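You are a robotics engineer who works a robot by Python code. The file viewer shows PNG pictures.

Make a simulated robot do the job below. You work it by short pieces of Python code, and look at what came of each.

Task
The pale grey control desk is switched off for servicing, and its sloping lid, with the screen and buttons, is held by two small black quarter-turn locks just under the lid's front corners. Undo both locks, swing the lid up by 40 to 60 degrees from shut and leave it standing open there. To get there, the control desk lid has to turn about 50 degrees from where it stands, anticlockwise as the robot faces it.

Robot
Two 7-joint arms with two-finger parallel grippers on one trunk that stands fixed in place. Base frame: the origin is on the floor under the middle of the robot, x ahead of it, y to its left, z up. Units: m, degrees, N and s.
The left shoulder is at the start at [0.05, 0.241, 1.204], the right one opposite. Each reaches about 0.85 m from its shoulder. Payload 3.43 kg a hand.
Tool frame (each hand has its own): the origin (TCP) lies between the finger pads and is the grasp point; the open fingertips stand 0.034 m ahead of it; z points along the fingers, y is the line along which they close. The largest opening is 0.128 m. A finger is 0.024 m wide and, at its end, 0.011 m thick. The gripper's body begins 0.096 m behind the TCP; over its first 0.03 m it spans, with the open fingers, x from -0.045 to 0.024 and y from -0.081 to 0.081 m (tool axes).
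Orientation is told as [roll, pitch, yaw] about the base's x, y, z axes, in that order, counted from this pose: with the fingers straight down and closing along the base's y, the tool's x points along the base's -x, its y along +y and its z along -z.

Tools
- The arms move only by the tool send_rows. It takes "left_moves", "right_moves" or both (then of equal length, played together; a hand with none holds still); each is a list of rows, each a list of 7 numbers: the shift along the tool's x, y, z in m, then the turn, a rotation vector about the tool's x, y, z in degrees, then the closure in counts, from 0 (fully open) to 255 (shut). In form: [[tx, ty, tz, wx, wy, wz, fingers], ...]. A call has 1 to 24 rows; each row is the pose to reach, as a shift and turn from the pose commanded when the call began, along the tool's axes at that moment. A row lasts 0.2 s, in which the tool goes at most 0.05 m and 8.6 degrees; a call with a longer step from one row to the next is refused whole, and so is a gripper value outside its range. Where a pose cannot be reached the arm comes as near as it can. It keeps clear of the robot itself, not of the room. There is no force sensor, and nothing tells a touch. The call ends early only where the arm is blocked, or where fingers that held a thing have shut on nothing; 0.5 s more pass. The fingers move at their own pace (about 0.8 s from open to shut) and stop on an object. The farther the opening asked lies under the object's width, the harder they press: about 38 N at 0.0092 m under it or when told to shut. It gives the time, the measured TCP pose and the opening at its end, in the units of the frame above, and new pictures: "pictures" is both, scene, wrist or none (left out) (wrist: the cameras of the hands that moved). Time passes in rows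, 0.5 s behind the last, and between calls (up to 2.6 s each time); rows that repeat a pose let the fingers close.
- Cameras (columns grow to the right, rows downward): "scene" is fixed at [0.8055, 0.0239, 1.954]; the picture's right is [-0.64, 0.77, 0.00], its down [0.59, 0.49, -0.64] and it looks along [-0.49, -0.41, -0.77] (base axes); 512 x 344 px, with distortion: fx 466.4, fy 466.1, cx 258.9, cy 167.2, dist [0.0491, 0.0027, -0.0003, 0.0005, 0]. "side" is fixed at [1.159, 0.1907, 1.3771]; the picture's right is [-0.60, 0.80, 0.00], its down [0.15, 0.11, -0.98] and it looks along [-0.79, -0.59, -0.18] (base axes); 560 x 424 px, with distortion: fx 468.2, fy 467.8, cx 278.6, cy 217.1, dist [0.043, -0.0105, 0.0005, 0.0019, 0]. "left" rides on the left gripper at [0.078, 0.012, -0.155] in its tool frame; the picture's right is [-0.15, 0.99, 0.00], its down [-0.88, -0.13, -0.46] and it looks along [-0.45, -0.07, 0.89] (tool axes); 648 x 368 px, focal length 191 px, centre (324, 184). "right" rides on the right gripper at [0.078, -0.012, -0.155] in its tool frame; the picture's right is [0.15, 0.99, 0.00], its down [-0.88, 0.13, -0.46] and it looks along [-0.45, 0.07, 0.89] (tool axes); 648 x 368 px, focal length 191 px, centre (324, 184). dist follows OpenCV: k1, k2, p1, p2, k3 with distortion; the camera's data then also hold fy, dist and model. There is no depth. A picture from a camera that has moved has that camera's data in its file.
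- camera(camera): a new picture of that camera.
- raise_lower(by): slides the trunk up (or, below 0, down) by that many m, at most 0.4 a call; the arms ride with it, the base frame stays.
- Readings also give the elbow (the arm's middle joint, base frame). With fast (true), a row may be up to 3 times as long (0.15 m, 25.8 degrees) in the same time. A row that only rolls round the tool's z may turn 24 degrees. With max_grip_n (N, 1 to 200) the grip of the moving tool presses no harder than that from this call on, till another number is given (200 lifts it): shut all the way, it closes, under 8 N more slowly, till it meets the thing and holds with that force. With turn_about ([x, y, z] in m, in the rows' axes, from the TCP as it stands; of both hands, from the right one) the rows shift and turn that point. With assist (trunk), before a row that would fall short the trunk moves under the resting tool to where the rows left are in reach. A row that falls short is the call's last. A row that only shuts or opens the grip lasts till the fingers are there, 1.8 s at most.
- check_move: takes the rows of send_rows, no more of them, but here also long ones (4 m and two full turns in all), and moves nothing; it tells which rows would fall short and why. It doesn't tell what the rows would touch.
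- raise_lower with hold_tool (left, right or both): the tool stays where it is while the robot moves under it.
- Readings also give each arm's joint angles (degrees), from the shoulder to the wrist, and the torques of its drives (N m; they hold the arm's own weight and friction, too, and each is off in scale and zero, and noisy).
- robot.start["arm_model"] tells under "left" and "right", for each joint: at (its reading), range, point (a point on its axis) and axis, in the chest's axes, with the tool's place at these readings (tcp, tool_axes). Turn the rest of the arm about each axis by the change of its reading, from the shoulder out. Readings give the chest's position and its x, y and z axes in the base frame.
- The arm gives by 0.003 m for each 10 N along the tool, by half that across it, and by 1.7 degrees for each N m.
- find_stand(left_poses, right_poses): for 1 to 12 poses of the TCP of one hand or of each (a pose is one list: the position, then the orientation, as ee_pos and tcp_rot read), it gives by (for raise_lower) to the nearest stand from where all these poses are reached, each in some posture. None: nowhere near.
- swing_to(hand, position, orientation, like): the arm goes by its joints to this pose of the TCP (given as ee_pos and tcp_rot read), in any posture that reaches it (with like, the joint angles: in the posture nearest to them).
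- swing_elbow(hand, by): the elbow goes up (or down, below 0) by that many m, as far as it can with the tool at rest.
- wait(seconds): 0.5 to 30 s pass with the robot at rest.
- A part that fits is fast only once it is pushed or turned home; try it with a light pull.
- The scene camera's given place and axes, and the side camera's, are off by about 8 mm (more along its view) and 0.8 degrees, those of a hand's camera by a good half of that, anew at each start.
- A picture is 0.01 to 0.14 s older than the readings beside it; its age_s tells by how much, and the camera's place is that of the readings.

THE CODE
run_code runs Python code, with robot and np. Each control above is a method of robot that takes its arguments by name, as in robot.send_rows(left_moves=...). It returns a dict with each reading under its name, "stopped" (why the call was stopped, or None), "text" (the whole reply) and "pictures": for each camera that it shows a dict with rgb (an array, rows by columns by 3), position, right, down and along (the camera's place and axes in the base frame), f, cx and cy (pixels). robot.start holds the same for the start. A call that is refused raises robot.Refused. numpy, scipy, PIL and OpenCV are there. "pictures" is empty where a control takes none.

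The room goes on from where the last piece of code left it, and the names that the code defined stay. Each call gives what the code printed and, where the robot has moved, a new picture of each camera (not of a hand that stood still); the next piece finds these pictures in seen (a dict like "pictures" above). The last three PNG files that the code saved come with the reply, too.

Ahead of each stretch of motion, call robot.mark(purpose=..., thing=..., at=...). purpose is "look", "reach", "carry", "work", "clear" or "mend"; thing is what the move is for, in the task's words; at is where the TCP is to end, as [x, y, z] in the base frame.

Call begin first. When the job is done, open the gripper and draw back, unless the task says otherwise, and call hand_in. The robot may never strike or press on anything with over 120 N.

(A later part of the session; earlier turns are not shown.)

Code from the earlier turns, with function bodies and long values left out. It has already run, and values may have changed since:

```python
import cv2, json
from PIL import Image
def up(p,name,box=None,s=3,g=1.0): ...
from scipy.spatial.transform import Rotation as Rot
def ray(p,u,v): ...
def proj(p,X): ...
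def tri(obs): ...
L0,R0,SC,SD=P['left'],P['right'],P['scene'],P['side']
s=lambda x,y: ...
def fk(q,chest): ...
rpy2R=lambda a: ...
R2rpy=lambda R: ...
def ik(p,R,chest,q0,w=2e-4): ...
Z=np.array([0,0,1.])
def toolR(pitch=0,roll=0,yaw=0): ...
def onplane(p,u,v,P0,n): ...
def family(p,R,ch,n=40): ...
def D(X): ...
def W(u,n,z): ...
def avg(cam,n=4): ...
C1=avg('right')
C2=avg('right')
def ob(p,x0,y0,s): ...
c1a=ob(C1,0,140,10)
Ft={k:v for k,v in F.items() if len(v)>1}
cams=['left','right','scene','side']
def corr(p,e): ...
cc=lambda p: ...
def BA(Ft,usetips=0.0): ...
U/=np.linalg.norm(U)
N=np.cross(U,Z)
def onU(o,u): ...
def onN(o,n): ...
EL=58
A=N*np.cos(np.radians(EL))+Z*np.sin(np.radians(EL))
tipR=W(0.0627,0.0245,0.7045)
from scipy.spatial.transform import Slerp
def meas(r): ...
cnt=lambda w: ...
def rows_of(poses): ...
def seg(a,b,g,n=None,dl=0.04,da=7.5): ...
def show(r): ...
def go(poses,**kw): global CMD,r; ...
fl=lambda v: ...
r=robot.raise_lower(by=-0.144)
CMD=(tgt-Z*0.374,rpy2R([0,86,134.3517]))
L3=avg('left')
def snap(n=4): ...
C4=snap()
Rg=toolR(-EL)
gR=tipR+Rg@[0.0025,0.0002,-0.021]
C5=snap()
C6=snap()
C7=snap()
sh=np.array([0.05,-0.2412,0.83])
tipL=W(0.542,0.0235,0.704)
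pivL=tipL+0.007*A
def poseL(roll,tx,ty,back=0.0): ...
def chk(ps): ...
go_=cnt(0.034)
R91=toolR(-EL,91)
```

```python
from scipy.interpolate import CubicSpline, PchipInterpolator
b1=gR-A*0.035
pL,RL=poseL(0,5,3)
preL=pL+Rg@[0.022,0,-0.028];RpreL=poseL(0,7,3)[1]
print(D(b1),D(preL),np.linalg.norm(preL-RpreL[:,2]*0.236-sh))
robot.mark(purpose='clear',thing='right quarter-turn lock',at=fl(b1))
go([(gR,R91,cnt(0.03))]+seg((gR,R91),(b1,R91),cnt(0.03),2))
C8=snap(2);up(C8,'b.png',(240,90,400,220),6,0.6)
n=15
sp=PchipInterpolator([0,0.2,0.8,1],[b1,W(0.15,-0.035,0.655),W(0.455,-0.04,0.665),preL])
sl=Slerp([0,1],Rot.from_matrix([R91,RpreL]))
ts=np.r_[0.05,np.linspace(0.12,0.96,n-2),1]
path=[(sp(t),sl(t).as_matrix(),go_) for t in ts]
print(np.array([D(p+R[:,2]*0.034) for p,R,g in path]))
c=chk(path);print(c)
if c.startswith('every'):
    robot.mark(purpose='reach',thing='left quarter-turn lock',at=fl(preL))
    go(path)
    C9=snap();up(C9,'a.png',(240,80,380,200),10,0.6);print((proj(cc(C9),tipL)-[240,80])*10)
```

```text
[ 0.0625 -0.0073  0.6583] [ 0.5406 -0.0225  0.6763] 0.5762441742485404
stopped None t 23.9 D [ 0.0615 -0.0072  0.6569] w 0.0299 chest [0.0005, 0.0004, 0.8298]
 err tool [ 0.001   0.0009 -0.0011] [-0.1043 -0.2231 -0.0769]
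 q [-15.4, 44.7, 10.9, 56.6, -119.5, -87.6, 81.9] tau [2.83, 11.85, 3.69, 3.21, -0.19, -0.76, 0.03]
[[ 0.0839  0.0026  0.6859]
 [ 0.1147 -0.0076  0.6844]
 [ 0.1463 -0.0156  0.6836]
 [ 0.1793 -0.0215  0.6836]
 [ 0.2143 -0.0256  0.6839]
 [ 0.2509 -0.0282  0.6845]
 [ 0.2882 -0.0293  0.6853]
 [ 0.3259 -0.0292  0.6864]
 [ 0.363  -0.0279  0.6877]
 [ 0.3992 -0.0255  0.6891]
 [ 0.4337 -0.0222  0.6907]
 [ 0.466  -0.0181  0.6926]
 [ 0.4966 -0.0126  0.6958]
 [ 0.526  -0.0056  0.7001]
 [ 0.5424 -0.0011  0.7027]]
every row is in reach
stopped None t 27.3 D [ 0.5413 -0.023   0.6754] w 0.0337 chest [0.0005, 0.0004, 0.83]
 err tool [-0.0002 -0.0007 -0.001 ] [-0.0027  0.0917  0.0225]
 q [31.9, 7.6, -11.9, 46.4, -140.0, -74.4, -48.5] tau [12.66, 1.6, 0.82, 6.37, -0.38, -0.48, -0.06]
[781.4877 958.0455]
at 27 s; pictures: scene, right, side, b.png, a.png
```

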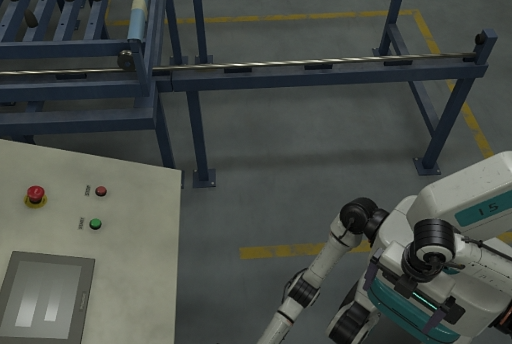

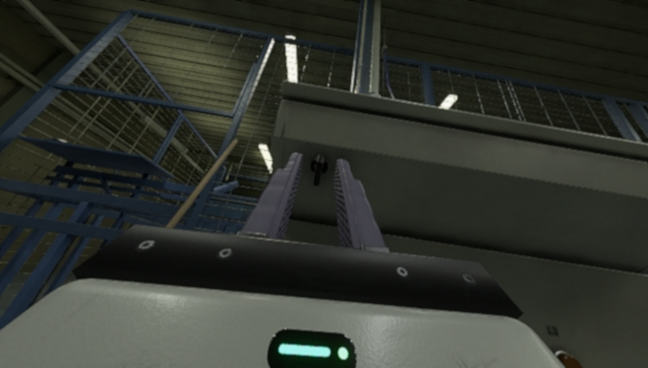

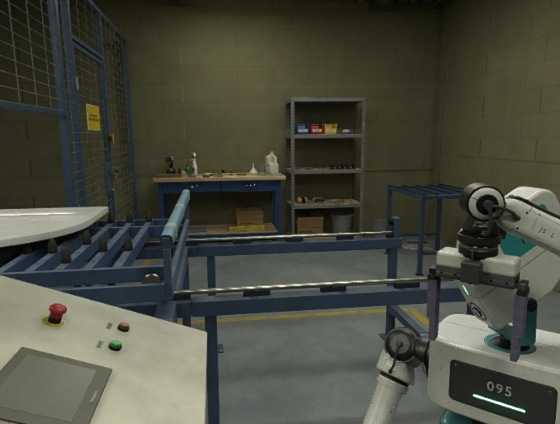

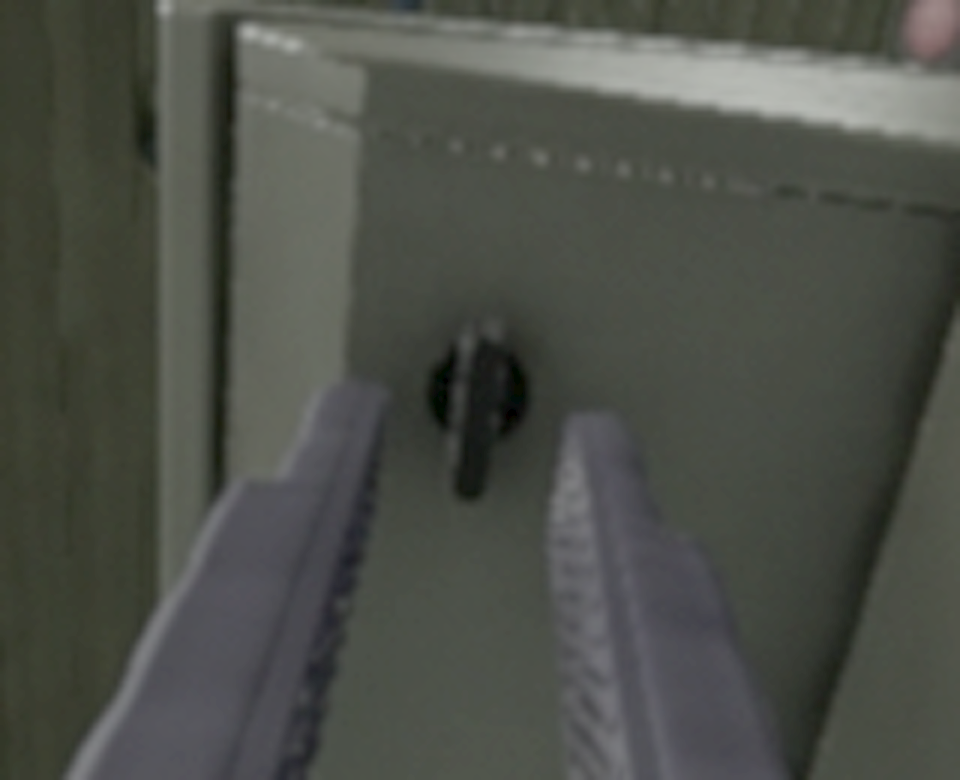

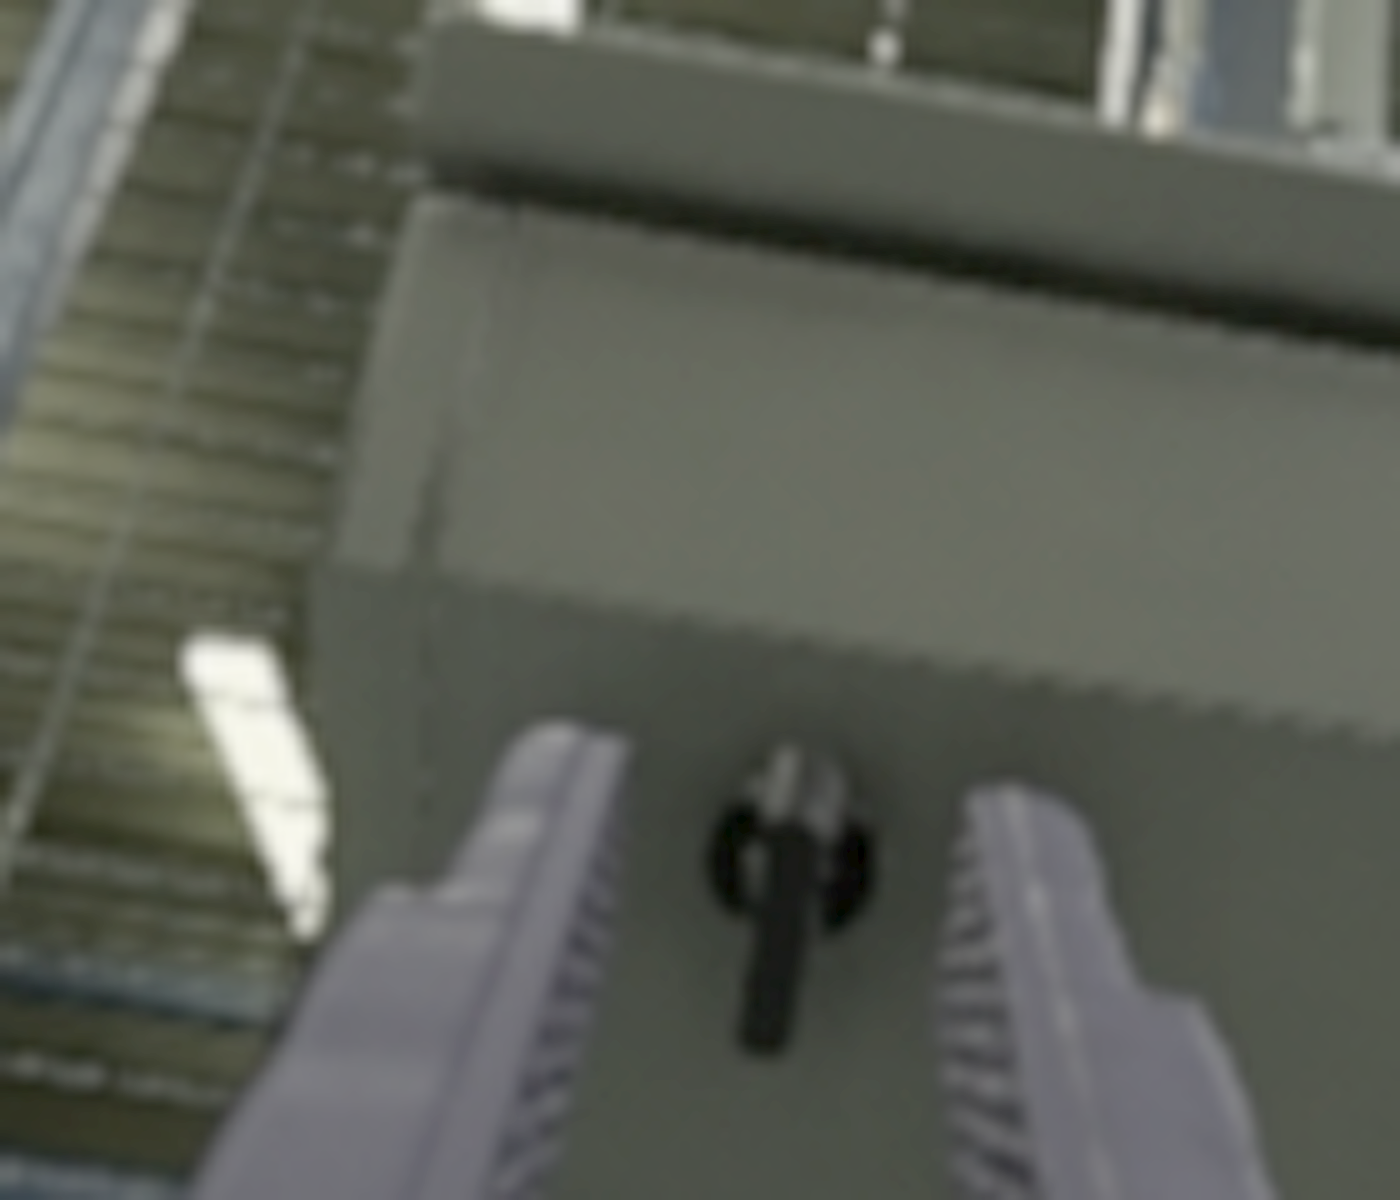

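```python
c9=ob(C9,240,80,10);c8=ob(C8,240,90,6);c7=ob(C7,240,90,8)
Ft['FL'].append(c9(428,12))
Ft['wingFL']=[c9(797,827),c1a(634,680)];Ft['wingBL']=[c9(762,1056),c1a(818,657)]
Ft['seamBL']=[c9(422,572),c1a(285,540)]
Ft['base'].append(c8(479,390));Ft['seamB']+=[c8(358,130),c7(450,210)];Ft['wallB']+=[c8(366,66),c7(458,117)]
Ft['FR'].append(c7(146,6));Ft['wallT']+=[c7(270,36),c8(240,22)];Ft['lidB'].append(c7(232,8))
E,X,sdv=BA(Ft,1.0)
for c in cams: print(c,E[c][:3],np.degrees(E[c][3:]))
for k in X: print(k,D(X[k]),np.round(max(np.linalg.norm(proj(cc(p),X[k])-[u,v]) for p,u,v in Ft[k]),1))
for k in ('wingF','wingB','base'): print(k,Rg.T@(X[k]-tipR))
for k in ('wingFL','wingBL'): print(k,Rg.T@(X[k]-tipL))
o=c9(792,868);print(Rg.T@(onplane(cc(C9),o[1],o[2],X['base'],A)-tipL))
```

```text
cost 63.8865786708488
left [-0.0003 -0.0035 -0.0098] [0.1075 0.0177 0.2931]
right [ 0.0057 -0.0001  0.0075] [-0.1691 -0.1572  0.2931]
scene [0.0003 0.0013 0.0127] [-0.2912 -0.2204 -0.3581]
side [-0.0031 -0.0046  0.0011] [ 0.2773 -0.0872  0.7508]
FR [ 0.001  -0.0033  0.8118] 1.3
FL [ 0.6031 -0.0043  0.812 ] 1.0
BR [0.0024 0.5306 1.0145] 0.5
stop [0.1313 0.2005 0.9046] 0.6
start [0.2372 0.1999 0.9044] 0.7
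scrFR [0.3369 0.1889 0.8928] 0.5
scrBR [0.3375 0.3597 0.9565] 0.6
scrFL [0.5597 0.1885 0.893 ] 0.4
seamB [0.0152 0.0115 0.7371] 1.0
seamT [0.0163 0.0071 0.7907] 0.7
wallB [0.0046 0.0118 0.737 ] 1.4
wingF [0.0624 0.0107 0.7131] 0.5
doorlock [0.0718 0.0936 0.3951] 0.6
L1 [0.4301 0.093  0.5467] 0.7
L3 [0.2146 0.0902 0.5462] 1.4
wingB [0.0627 0.0346 0.6958] 0.6
base [0.0619 0.0334 0.7212] 0.9
lidB [0.0005 0.005  0.7953] 1.2
wallT [0.0029 0.0083 0.7914] 0.8
doorC [0.0107 0.1021 0.6658] 0.5
wingFL [0.5426 0.0094 0.7141] 0.3
wingBL [0.5432 0.036  0.698 ] 0.7
seamBL [0.59   0.0103 0.7404] 0.2
wingF [ 0.0163  0.0003 -0.    ]
wingB [-0.0132 -0.     -0.0021]
base [0.0013 0.0008 0.0189]
wingFL [ 0.0173 -0.0006  0.0011]
wingBL [-0.0138 -0.0012  0.0016]
[ 0.0015 -0.0008  0.0198]
at 27 s; pictures: none, as the robot has not moved
```

```python
tipL=tipL+Rg@[0.0017,-0.0006,0.001];pivL=tipL+0.006*A
pL,RL=poseL(0,5,3)
robot.mark(purpose='reach',thing='left quarter-turn lock',at=fl(pL))
go(seg(CMD,(pL,RL),go_,3)+[(pL,RL,255)],max_grip_n=20)
if not r['stopped'] and 0.006<r['right_gripper_width']<0.011:
    robot.mark(purpose='work',thing='left quarter-turn lock',at=fl(pL))
    go([(*poseL(a,5,3),255) for a in (5,10)])
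C10=snap();up(C10,'a.png',(260,100,380,200),9,0.6)
```

```text
stopped None t 29.8 D [0.5409 0.01   0.6884] w 0.0085 chest [0.0006, 0.0004, 0.83]
 err tool [-0.0009  0.0002 -0.0005] [-0.2285 -0.0169 -0.1875]
 q [40.7, 8.9, -13.0, 32.6, -140.8, -78.4, -42.7] tau [14.37, 2.03, 1.2, 5.76, -0.23, -1.04, -0.03]
stopped None t 30.9 D [0.5412 0.0096 0.6886] w 0.0119 chest [0.0008, 0.0004, 0.83]
 err tool [-0.0005  0.0001 -0.0005] [-0.3558  0.2783 -1.4687]
 q [41.4, 9.1, -14.3, 31.6, -139.6, -79.5, -34.0] tau [14.31, 2.38, 0.74, 7.1, -0.16, -1.36, 0.7]
at 31 s; pictures: scene, right, side, a.png
```

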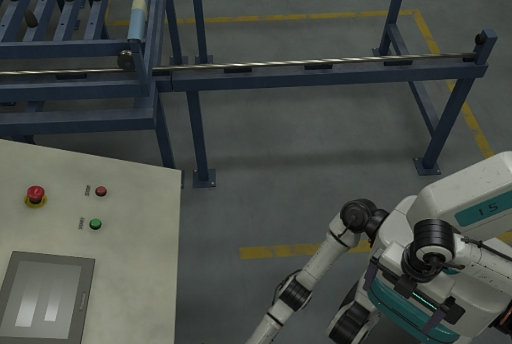

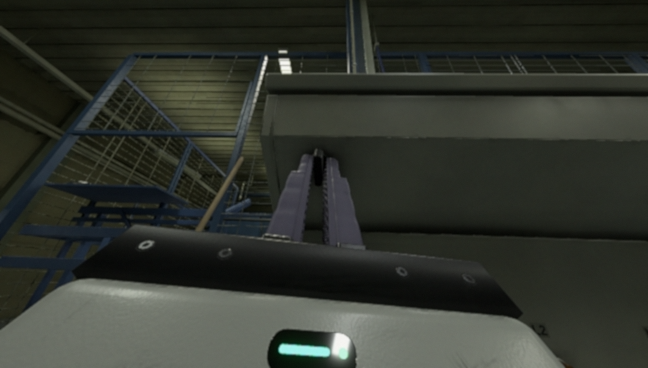

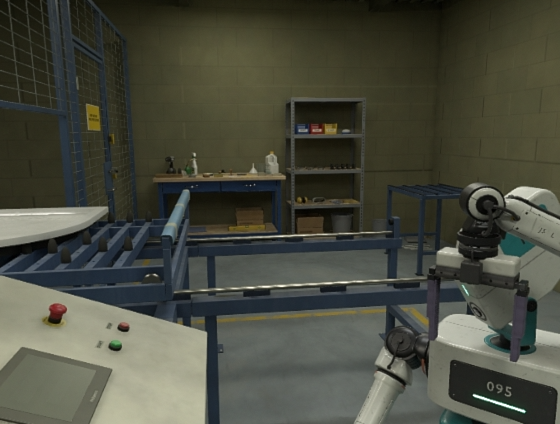

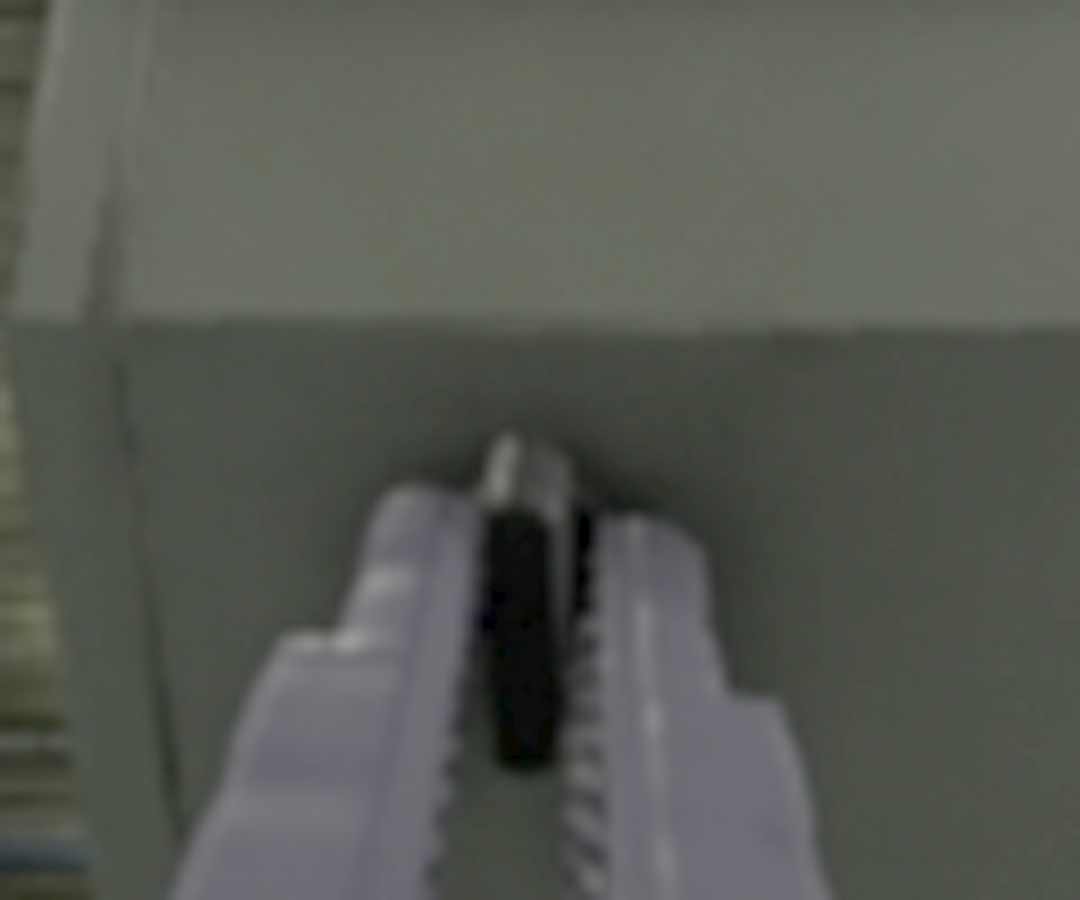

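```python
go([(*poseL(a,5,3),255) for a in (2,-6,-14)])
if not r['stopped'] and r['right_gripper_width']<0.0102:
    go([(*poseL(a,5,3),255) for a in (-24,-36,-48,-60,-71,-81,-87,-91)])
C11=snap();up(C11,'a.png',(220,70,420,220),7,0.6)
```

```text
stopped None t 32.2 D [0.5407 0.0091 0.6894] w 0.0091 chest [0.0006, 0.0004, 0.83]
 err tool [ 0.0003  0.0005 -0.0002] [-0.2353 -0.2438  0.32  ]
 q [40.3, 8.8, -12.4, 33.5, -141.0, -78.1, -56.6] tau [14.3, 2.42, 0.84, 6.27, -0.55, -1.07, -0.19]
stopped None t 34.2 D [0.5392 0.0075 0.6911] w 0.0093 chest [0.0003, 0.0003, 0.8297]
 err tool [-0.0021  0.0026  0.0001] [-0.5128 -0.5326  0.9031]
 q [40.6, 8.7, -12.2, 32.7, -141.7, -78.9, -132.5] tau [14.06, 0.71, -0.16, 5.73, -0.98, 0.46, -0.63]
at 34 s; pictures: scene, right, side, a.png
```

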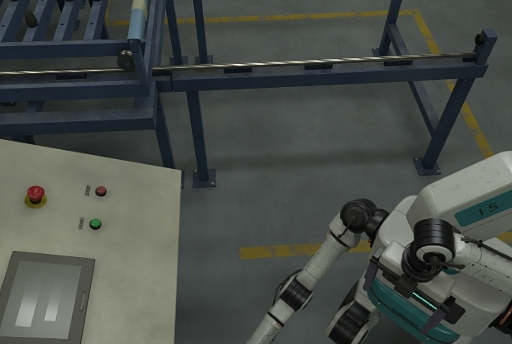

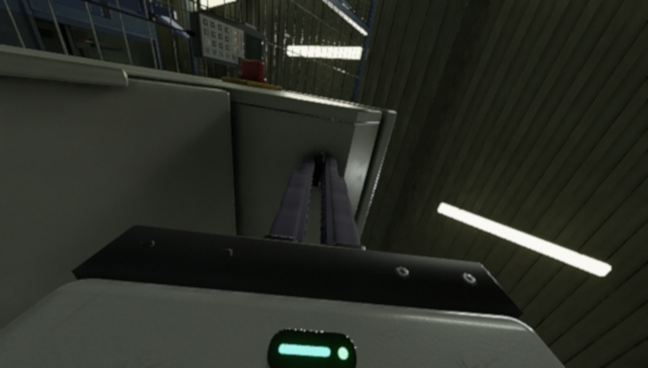

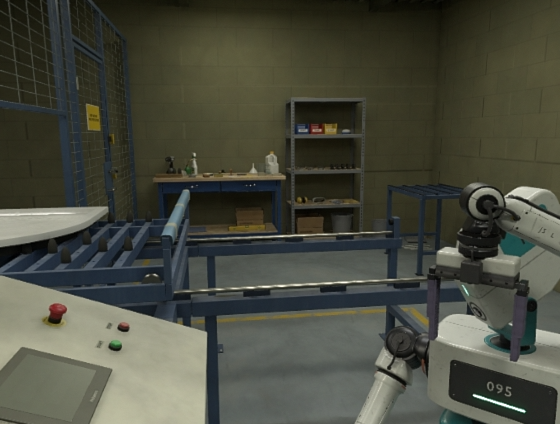

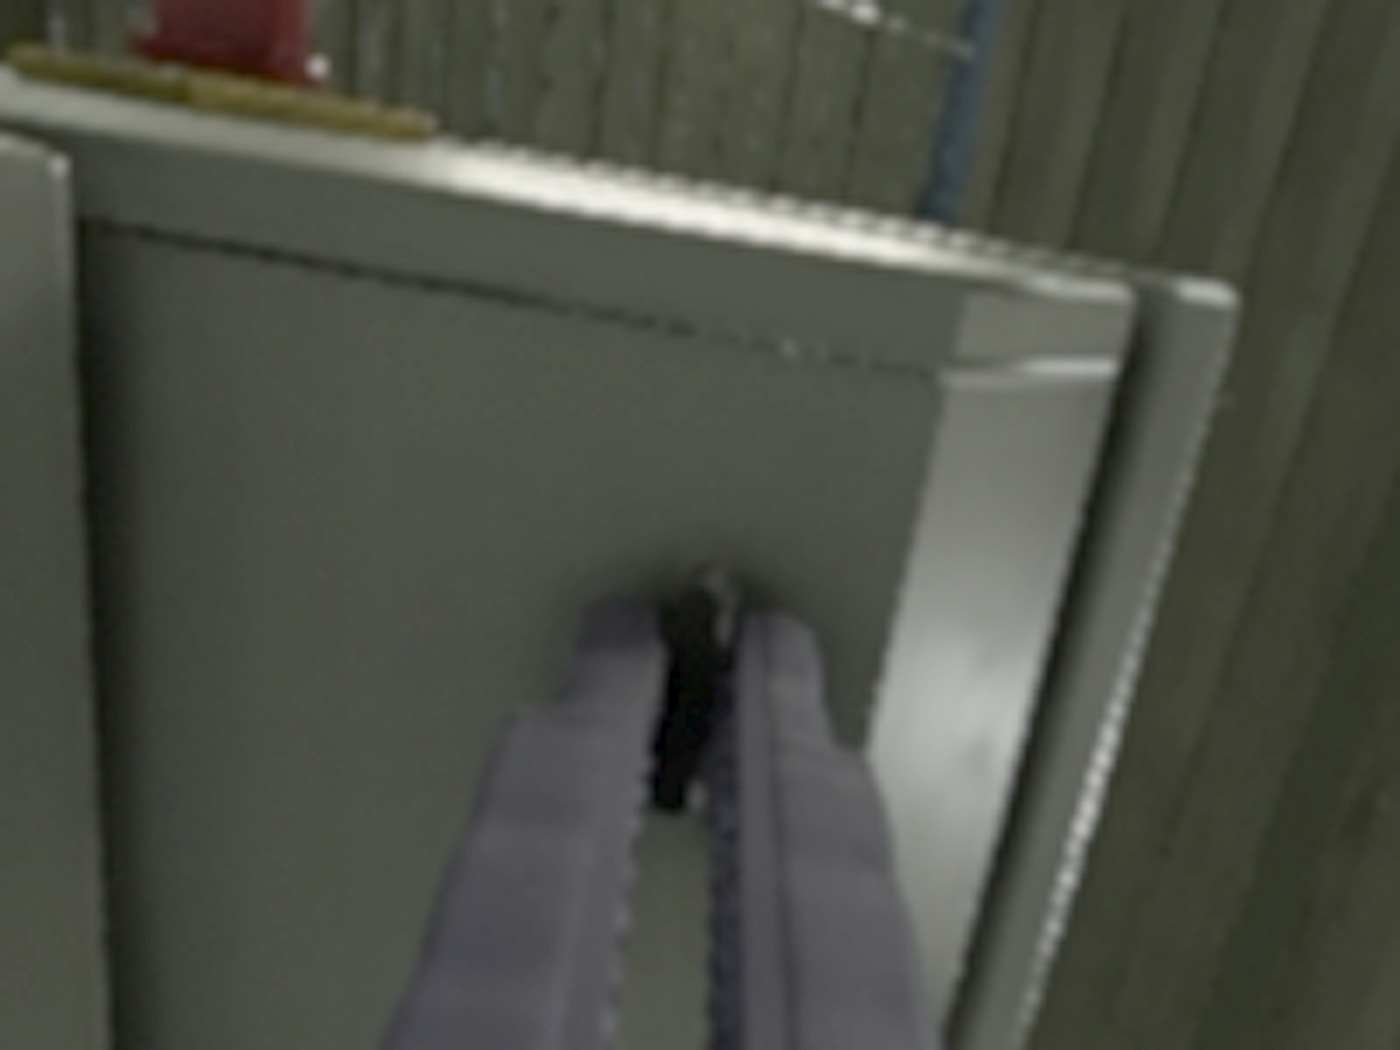

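```python
def cam(c,n=4):
    p=avg(c,n);p['cam']=c;return p
SD1=cam('side');SC1=cam('scene');L4=cam('left')
def shift(p0,p1,uv):
    g0=cv2.cvtColor(p0['rgb'],cv2.COLOR_RGB2GRAY);g1=cv2.cvtColor(p1['rgb'],cv2.COLOR_RGB2GRAY)
    a=np.array(uv,np.float32).reshape(-1,1,2)
    b,st,e=cv2.calcOpticalFlowPyrLK(g0,g1,a,None,winSize=(21,21),maxLevel=2);return (b-a).reshape(-1,2)
print(shift(SD,SD1,[(124,327),(116,345),(58,312),(110,370),(22,349)]))
print(shift(SC,SC1,[(101,191),(95,224),(36,196),(94,260)]))
print(proj(cc(SD),X['stop']+0.001*Z)-proj(cc(SD),X['stop']))
up(np.vstack([L3['rgb'][150:260,0:200],L4['rgb'][150:260,0:200]]),'a.png',None,6,0.7)
```

```text
[[ 0.      0.0001]
 [-0.0098  0.0007]
 [-0.0028  0.0018]
 [-0.0672  0.0014]
 [ 0.0053  0.0011]]
[[-0.0008 -0.005 ]
 [-0.001   0.004 ]
 [ 0.0043  0.0013]
 [-0.0836  0.0093]]
[-0.0262 -0.3724]
at 34 s; pictures: a.png
```

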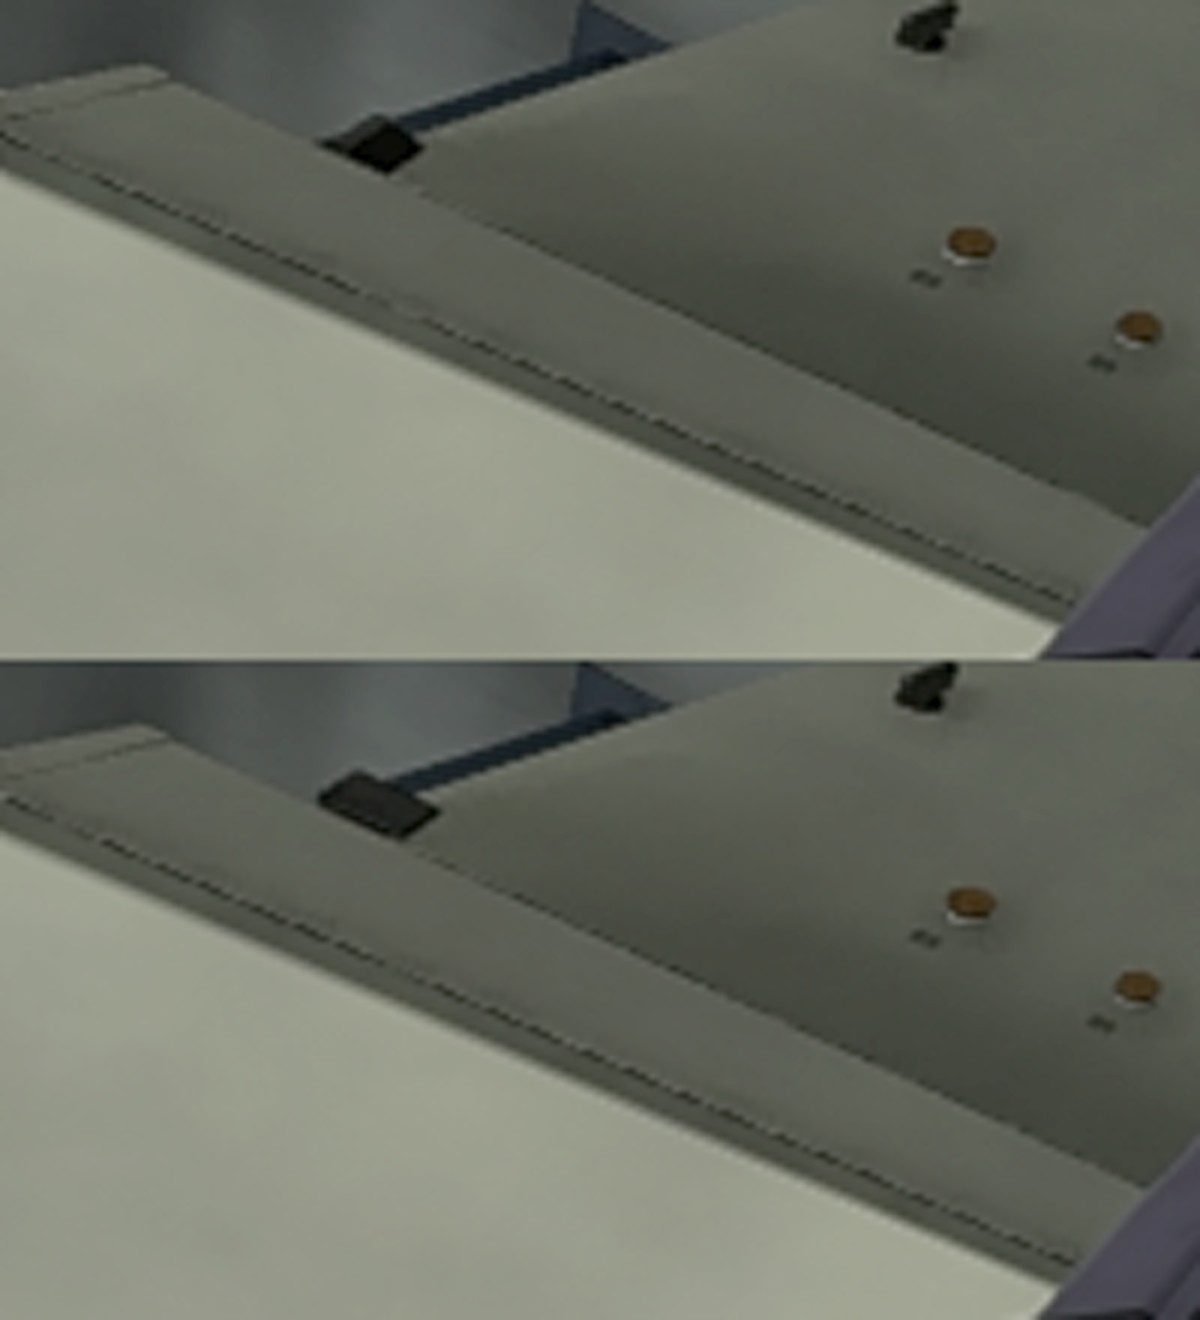

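```python
from scipy.ndimage import map_coordinates
ns=np.arange(-0.02,0.03,0.000125);zs=np.arange(0.825,0.77,-0.000125)
NN,ZZ=np.meshgrid(ns,zs)
def back(p,u0,u1):
    g=cv2.cvtColor(p['rgb'],cv2.COLOR_RGB2GRAY).astype(float);q=cc(p);acc=0
    for u in np.linspace(u0,u1,25):
        Pw=W(u,0,0)+NN[...,None]*N+ZZ[...,None]*Z;uv=proj(q,Pw)-0.5
        acc=acc+map_coordinates(g,[uv[...,1],uv[...,0]],order=1)
    acc/=25;lo,hi=acc.min(),min(acc.max(),np.median(acc)*1.8);im=np.clip((acc-lo)/(hi-lo),0,1)*255
    im=cv2.cvtColor(im.astype(np.uint8),cv2.COLOR_GRAY2RGB)
    for n in np.arange(-0.02,0.03,0.005): x=int(round((n+0.02)/0.000125));cv2.line(im,(x,0),(x,im.shape[0]),(255,0,0) if abs(n)<1e-6 else (0,120,200),1)
    for z in np.arange(0.825,0.77,-0.005): y=int(round((0.825-z)/0.000125));cv2.line(im,(0,y),(im.shape[1],y),(255,0,0) if abs(z-0.79)<1e-6 else (0,120,200),1)
    return im
ims=[back(C1,0.04,0.12),back(C2,0.04,0.2),back(L4,0.1,0.3),back(C4,0.04,0.2),back(C5,0.04,0.2),back(C7,0.04,0.2),back(C9,0.4,0.56),back(C11,0.42,0.56)]
Image.fromarray(np.vstack([np.hstack(ims[:4]),np.hstack(ims[4:])])).save('a.png')
```

```text
at 34 s; pictures: a.png
```

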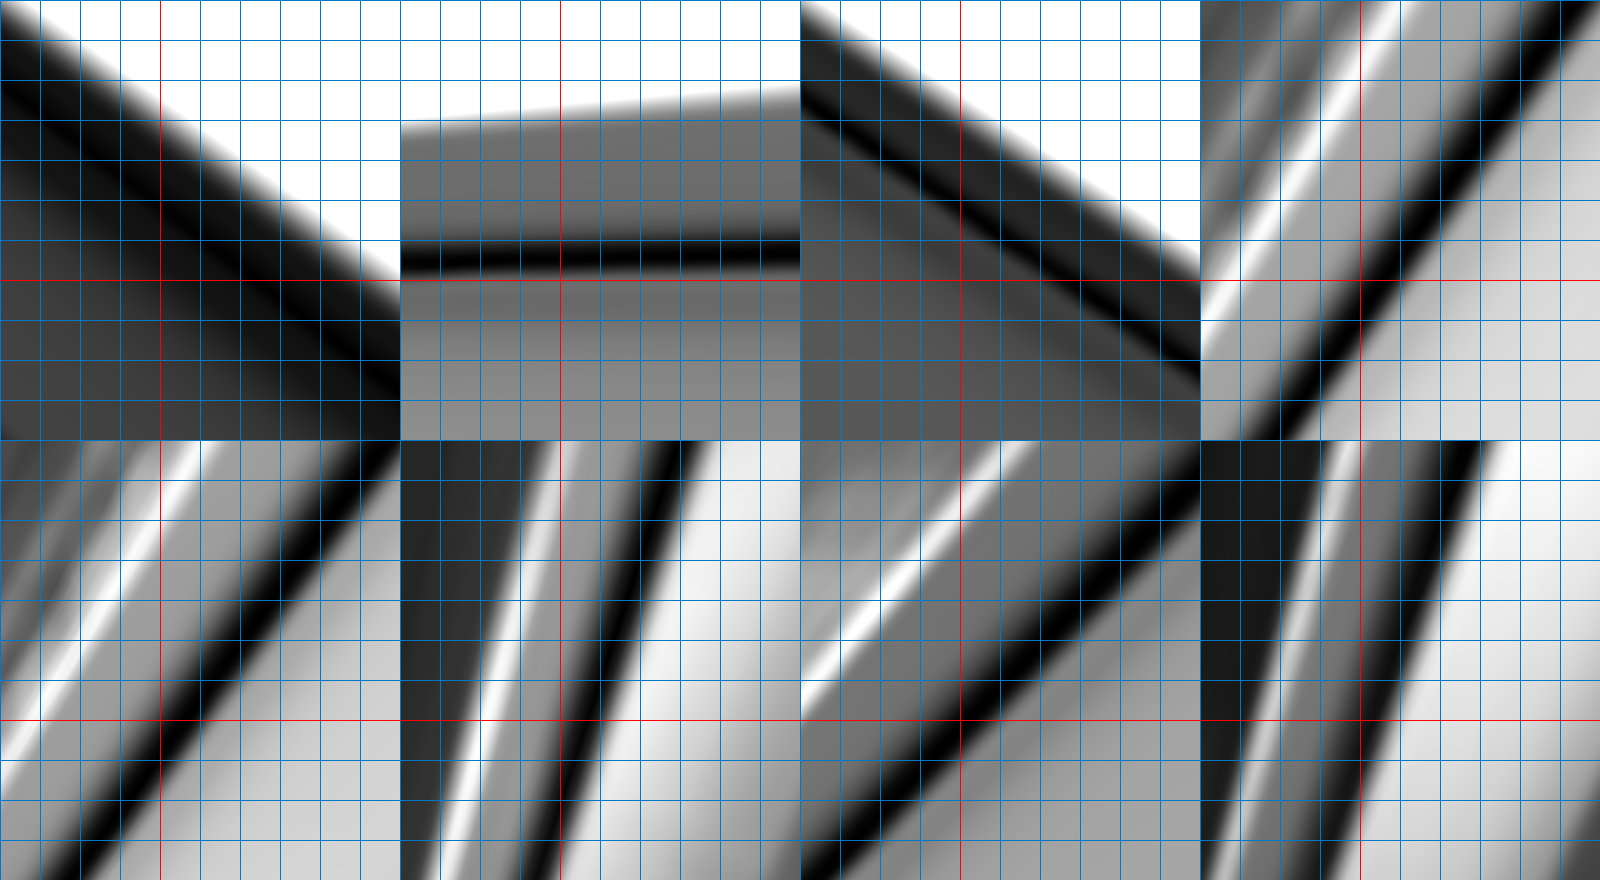

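```python
ch=np.array([0,0,0.98])
for u in (0.30,0.42):
  for nm,p,R in (('start',W(u,-0.03,0.815),toolR(-6)),('end',W(u,0.04,1.29),toolR(25))):
    print(u,nm)
    for q in family(p,R,ch,24):
        if q[5]<0: print('  ',np.round(q),fk(q,ch)[2][3])
```

```text
0.3 start
   [  93.   78. -135.  123.  -26. -100.  -55.] [ 0.1293 -0.5414  0.9697]
   [ 12.  78. -46. 123. -36. -92. -69.] [ 0.079  -0.5417  0.9066]
   [-10.  68. -19. 123. -42. -85. -79.] [ 0.0474 -0.5267  0.8574]
   [-16.  52.  -3. 123. -48. -73. -91.] [ 0.0149 -0.4848  0.7904]
   [ -15.   32.    8.  123.  -52.  -57. -106.] [-0.0006 -0.407   0.7222]
   [ -11.   12.   18.  123.  -51.  -40. -123.] [ 0.0132 -0.3112  0.6796]
   [  -3.   -6.   29.  123.  -39.  -25. -149.] [ 0.0514 -0.2193  0.6701]
   [  6. -19.  40. 123. -11. -18. 172.] [ 0.0955 -0.1547  0.6851]
   [ 10. -23.  45. 123.   5. -18. 152.] [ 0.1151 -0.1329  0.6962]
   [ 94. -22. 136. 123.  48. -73.  46.] [ 0.3427 -0.137   0.9849]
0.3 end
   [ 170.   41. -144.   63.   84.  -76. -137.] [ 0.108  -0.4362  1.2148]
   [ 113.   35.  -21.   63.   -3. -107. -172.] [ 0.2812 -0.4119  1.0979]
   [ 111.   18.    8.   63.  -34. -102.  171.] [ 0.317  -0.3419  1.1029]
   [ -14.  135.   46.   63.   77.  -81. -138.] [ 0.1196 -0.4484  1.2008]
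   [ -34.  129.   86.   63.   52.  -95. -145.] [ 0.1703 -0.4684  1.1544]
   [ 155.   -9.  111.   63. -140.  -49.  169.] [ 0.1877 -0.2108  1.2568]
0.42 start
   [ 103.   44. -147.  111.    2. -109.  -41.] [ 0.2768 -0.4507  1.0148]
   [  51.   59.  -80.  111.  -31. -100.  -77.] [ 0.1889 -0.4978  0.8732]
   [ 24.  51. -44. 111. -44. -89. -91.] [ 0.1462 -0.472   0.7956]
   [   8.   31.  -17.  111.  -57.  -71. -106.] [ 0.1082 -0.3956  0.7167]
0.42 end
   [ 129.   33.  -72.   48.   34.  -96. -144.] [ 0.2562 -0.393   1.156 ]
   [ -37.  147.   74.   48.   61.  -88. -136.] [ 0.2169 -0.394   1.1929]
   [ -49.  147.  103.   48.   38.  -95. -143.] [ 0.2501 -0.3949  1.1612]
at 34 s; pictures: none, as the robot has not moved
```

```python
g26=cnt(0.026)
bL=poseL(-91,7,3,0.028)
robot.mark(purpose='clear',thing='left quarter-turn lock',at=fl(bL[0]))
go([(*CMD,g26)]+seg(CMD,bL,g26,2),max_grip_n=200)
C12=snap(2);up(C12,'b.png',(240,90,400,220),6,0.6)
WO=0.06
p1=W(0.46,-0.085,0.655);R1=toolR(-32,0)
n=12;sp=PchipInterpolator([0,0.4,1],[bL[0],W(0.522,-0.05,0.658),p1]);sl=Slerp([0,1],Rot.from_matrix([bL[1],R1]))
path=[(sp(t),sl(t).as_matrix(),cnt(0.026+(WO-0.026)*max(0,t-0.3)/0.7)) for t in np.arange(1,n+1)/n]
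c=chk(path);print(c)
if c.startswith('every') and not r['stopped']:
    robot.mark(purpose='reach',thing='control desk lid',at=fl(p1+0.15*Z))
    go(path)
    if not r['stopped']:
        r=robot.raise_lower(by=0.15);CMD=(CMD[0]+0.15*Z,CMD[1]);show(r)
```

```text
stopped None t 35.7 D [ 0.5404 -0.0094  0.6676] w 0.0261 chest [0.0005, 0.0004, 0.8297]
 err tool [ 0.0007  0.0001 -0.0008] [-0.0972 -0.094   0.1349]
 q [35.7, 7.6, -11.8, 38.2, -140.7, -77.3, -135.7] tau [13.3, 1.21, 0.26, 6.1, -0.47, -0.7, -0.04]
every row is in reach
stopped None t 38.5 D [ 0.4607 -0.0854  0.6559] w 0.0599 chest [0.0005, 0.0004, 0.83]
 err tool [ 0.001  -0.0007  0.0001] [ 0.3314 -0.1005 -0.1047]
 q [5.1, 13.1, -14.8, 92.5, -110.0, -62.8, -77.1] tau [8.32, 1.48, 1.27, 6.08, -0.87, -0.35, -0.02]
stopped None t 40.9 D [ 0.4601 -0.0845  0.8052] w 0.0599 chest [-0.0002, -0.0011, 0.9797]
 err tool [-0.0001 -0.0001  0.0005] [ 0.1771 -0.0014 -0.2643]
 q [5.1, 12.8, -14.5, 92.2, -110.6, -62.7, -76.8] tau [8.01, 2.39, 1.67, 6.77, -0.7, -0.16, -0.08]
at 41 s; pictures: scene, right, left, side, b.png
```

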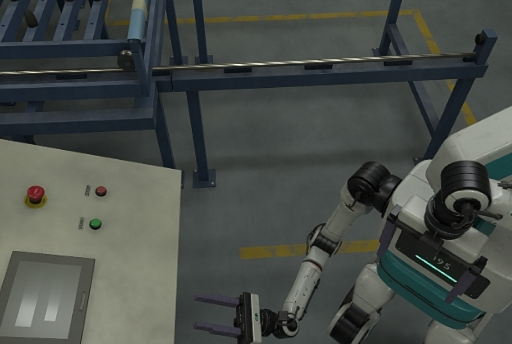

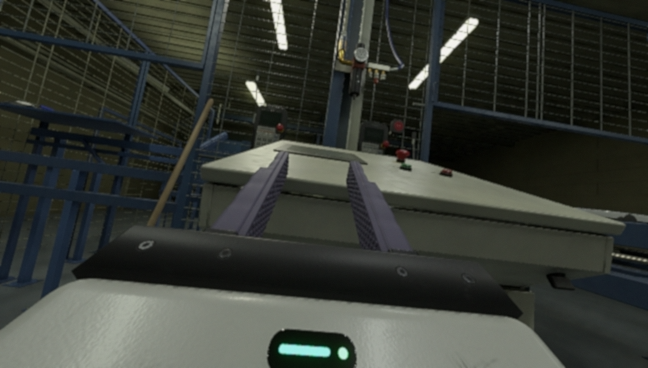

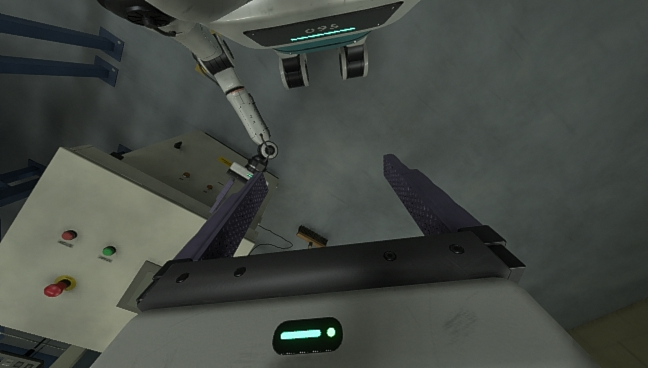

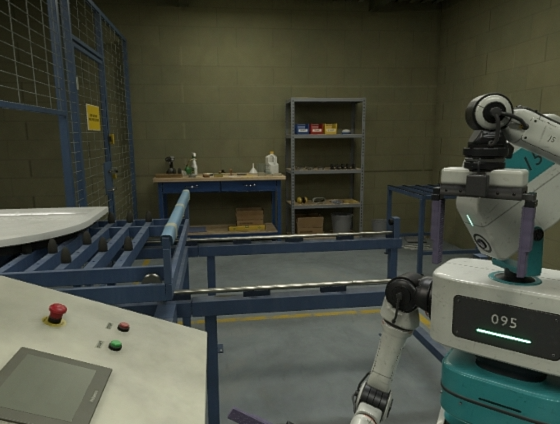

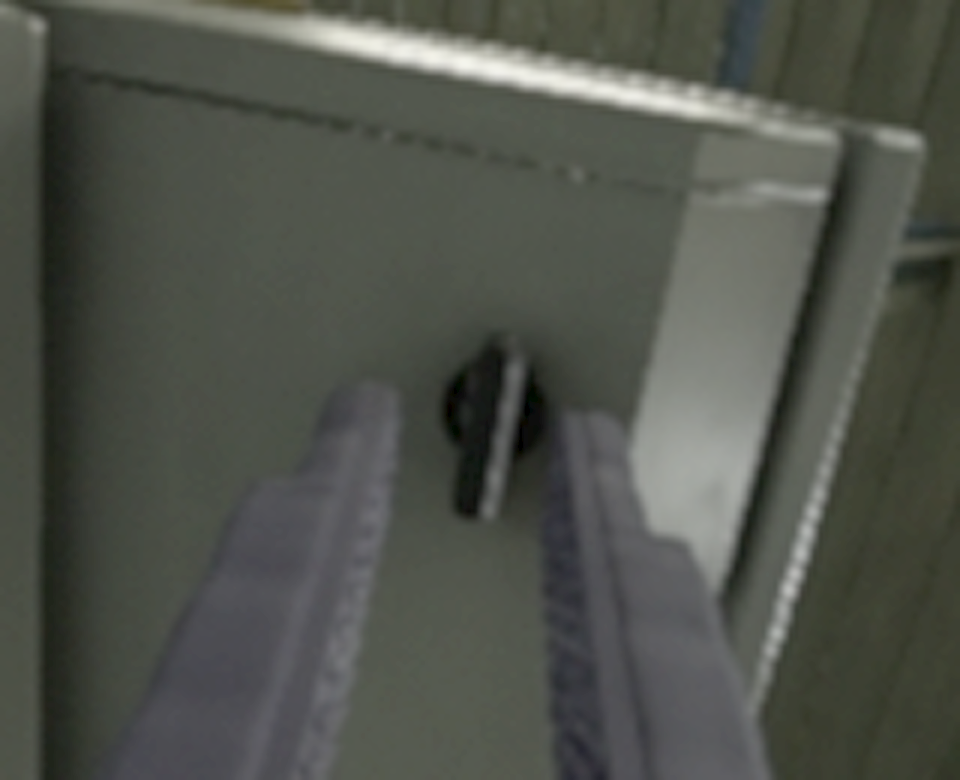

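```python
UH=0.34
def hook(n,z,pitch,w=WO):
    R=toolR(pitch,90);return W(UH,n,z)-R@[0,w/2,0.034],R
g=cnt(WO)
h0=hook(-0.03,0.786,-6);h1=hook(-0.002,0.786,-6)
path=seg(CMD,h0,g,12)+seg(h0,h1,g,2)
c=chk(path);print(c)
print(chk([(*h0,g),(*hook(0.01,0.83,-6),g),(*hook(-0.0,1.0,0),g),(*hook(0.02,1.15,14),g),(*hook(0.08,1.29,28),g)]))
robot.mark(purpose='reach',thing='control desk lid',at=fl(h1[0]))
if c.startswith('every'): go(path)
C13=snap();up(C13,'a.png',(260,100,420,230),8,0.6)
SC2=cam('scene');up(SC2,'b.png',(150,250,250,330),10,0.7)
```

```text
every row is in reach
every row is in reach
stopped None t 44.1 D [ 0.3408 -0.0387  0.813 ] w 0.0599 chest [-0.0002, -0.0012, 0.9797]
 err tool [-0.0008 -0.0007  0.0004] [ 0.1    -0.0118 -0.0993]
 q [-7.6, 14.8, 8.4, 121.1, -57.9, -47.8, -27.8] tau [5.14, 4.48, 1.48, 6.67, -0.66, 0.41, -0.09]
at 44 s; pictures: scene, right, side, a.png, b.png
```

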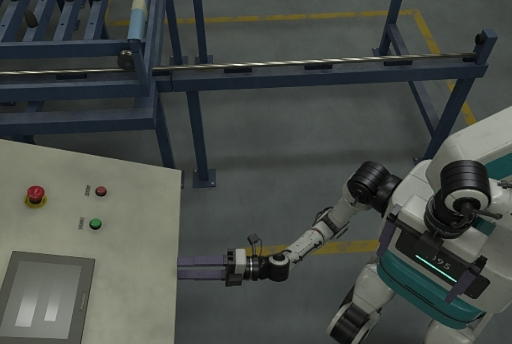

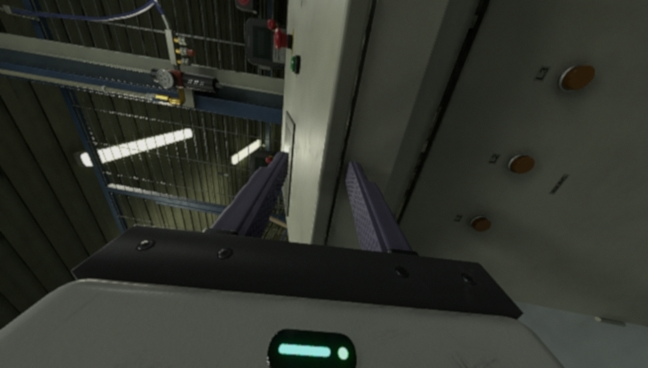

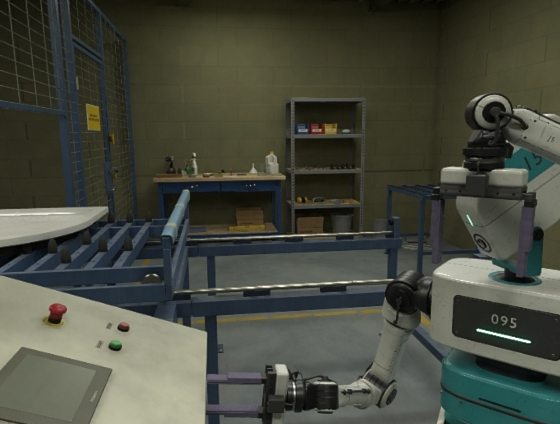

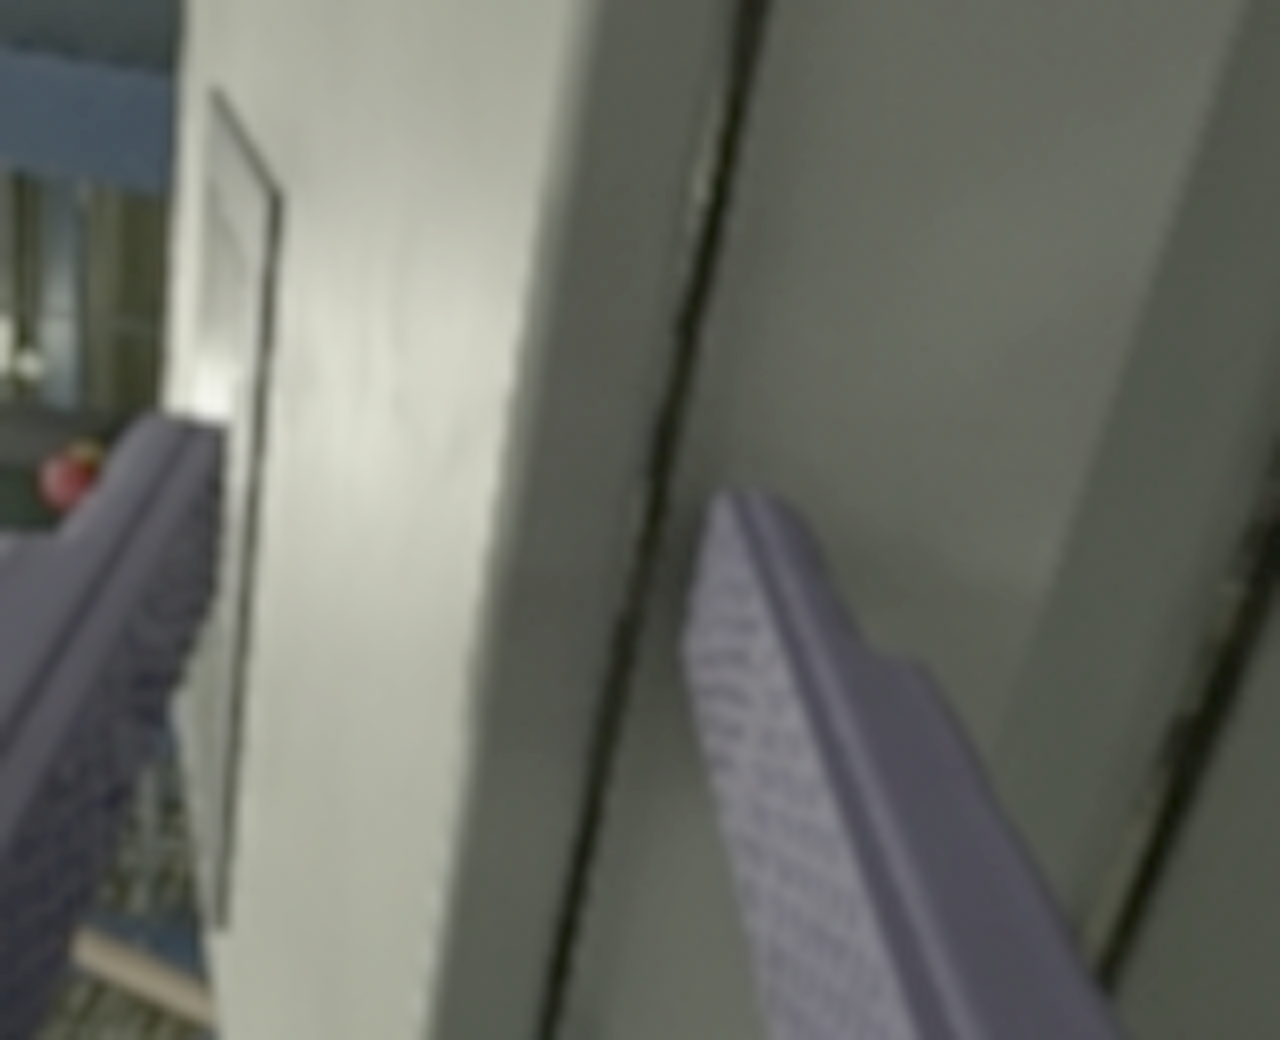

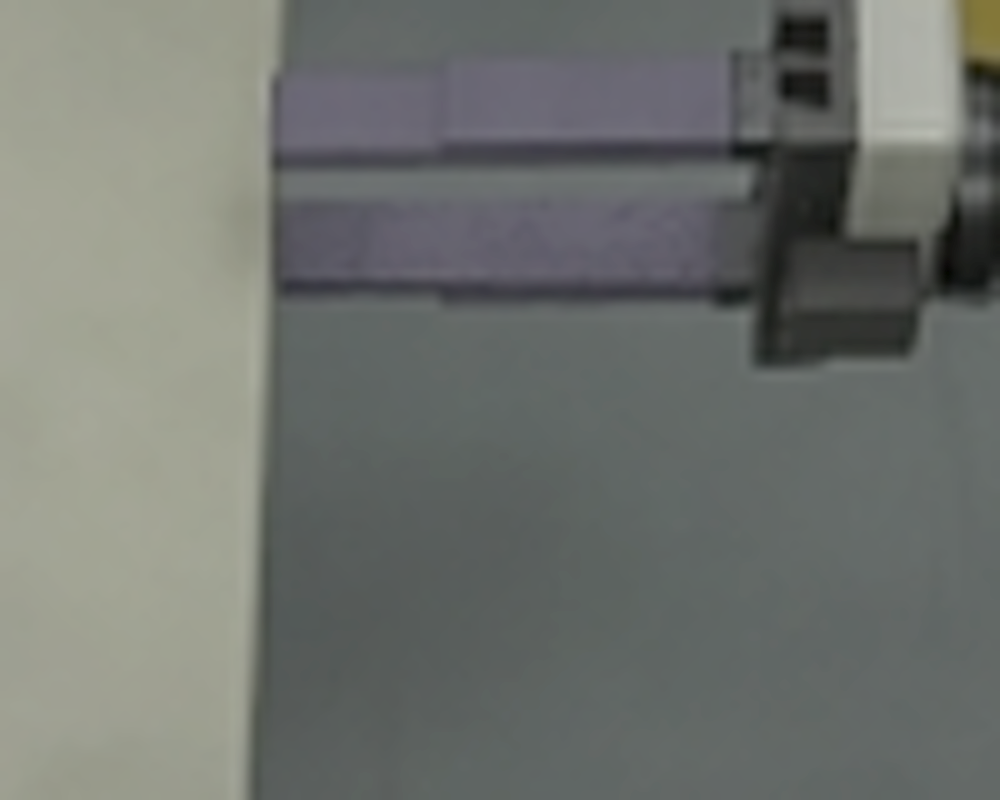

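```python
def tip(r):
    p,R=meas(r);return D(p+R@[0,r['right_gripper_width']/2,0.034])
def force(r,r0):
    q=np.array(r['right_joint angles']);ch=np.array(r['chest position'])
    def t(q):
        p,R,_=fk(q,ch);return p+R@[0,0.03,0.034]
    J=np.array([(t(q+np.eye(7)[i]*0.01)-t(q))/np.radians(0.01) for i in range(7)])
    dt=np.array(r['right_joint torques'])-r0['right_joint torques'];w=np.array([1,1,1.5,1.5,2,2,4])
    F=np.linalg.lstsq(J*w[:,None],dt*w,rcond=None)[0];return np.round([F@U,F@N,F@Z],1)
rfree=r
h2=hook(0.0082,0.787,-6)
robot.mark(purpose='reach',thing='control desk lid',at=fl(h2[0]))
go(seg(CMD,h2,g,3));print(tip(r),force(r,rfree))
```

```text
stopped None t 45.0 D [ 0.3415 -0.032   0.8145] w 0.0602 chest [-0.0007, -0.0008, 0.9797]
 err tool [-0.0015 -0.0015 -0.0031] [-0.3    -0.2997  0.0307]
 q [-6.5, 15.5, 8.7, 120.2, -56.4, -47.8, -28.5] tau [6.75, 5.43, 2.49, 5.66, -0.58, 0.61, -0.04]
[0.3416 0.0049 0.7879] [1.1 8.8 0.2]
at 45 s; pictures: scene, right, side
```

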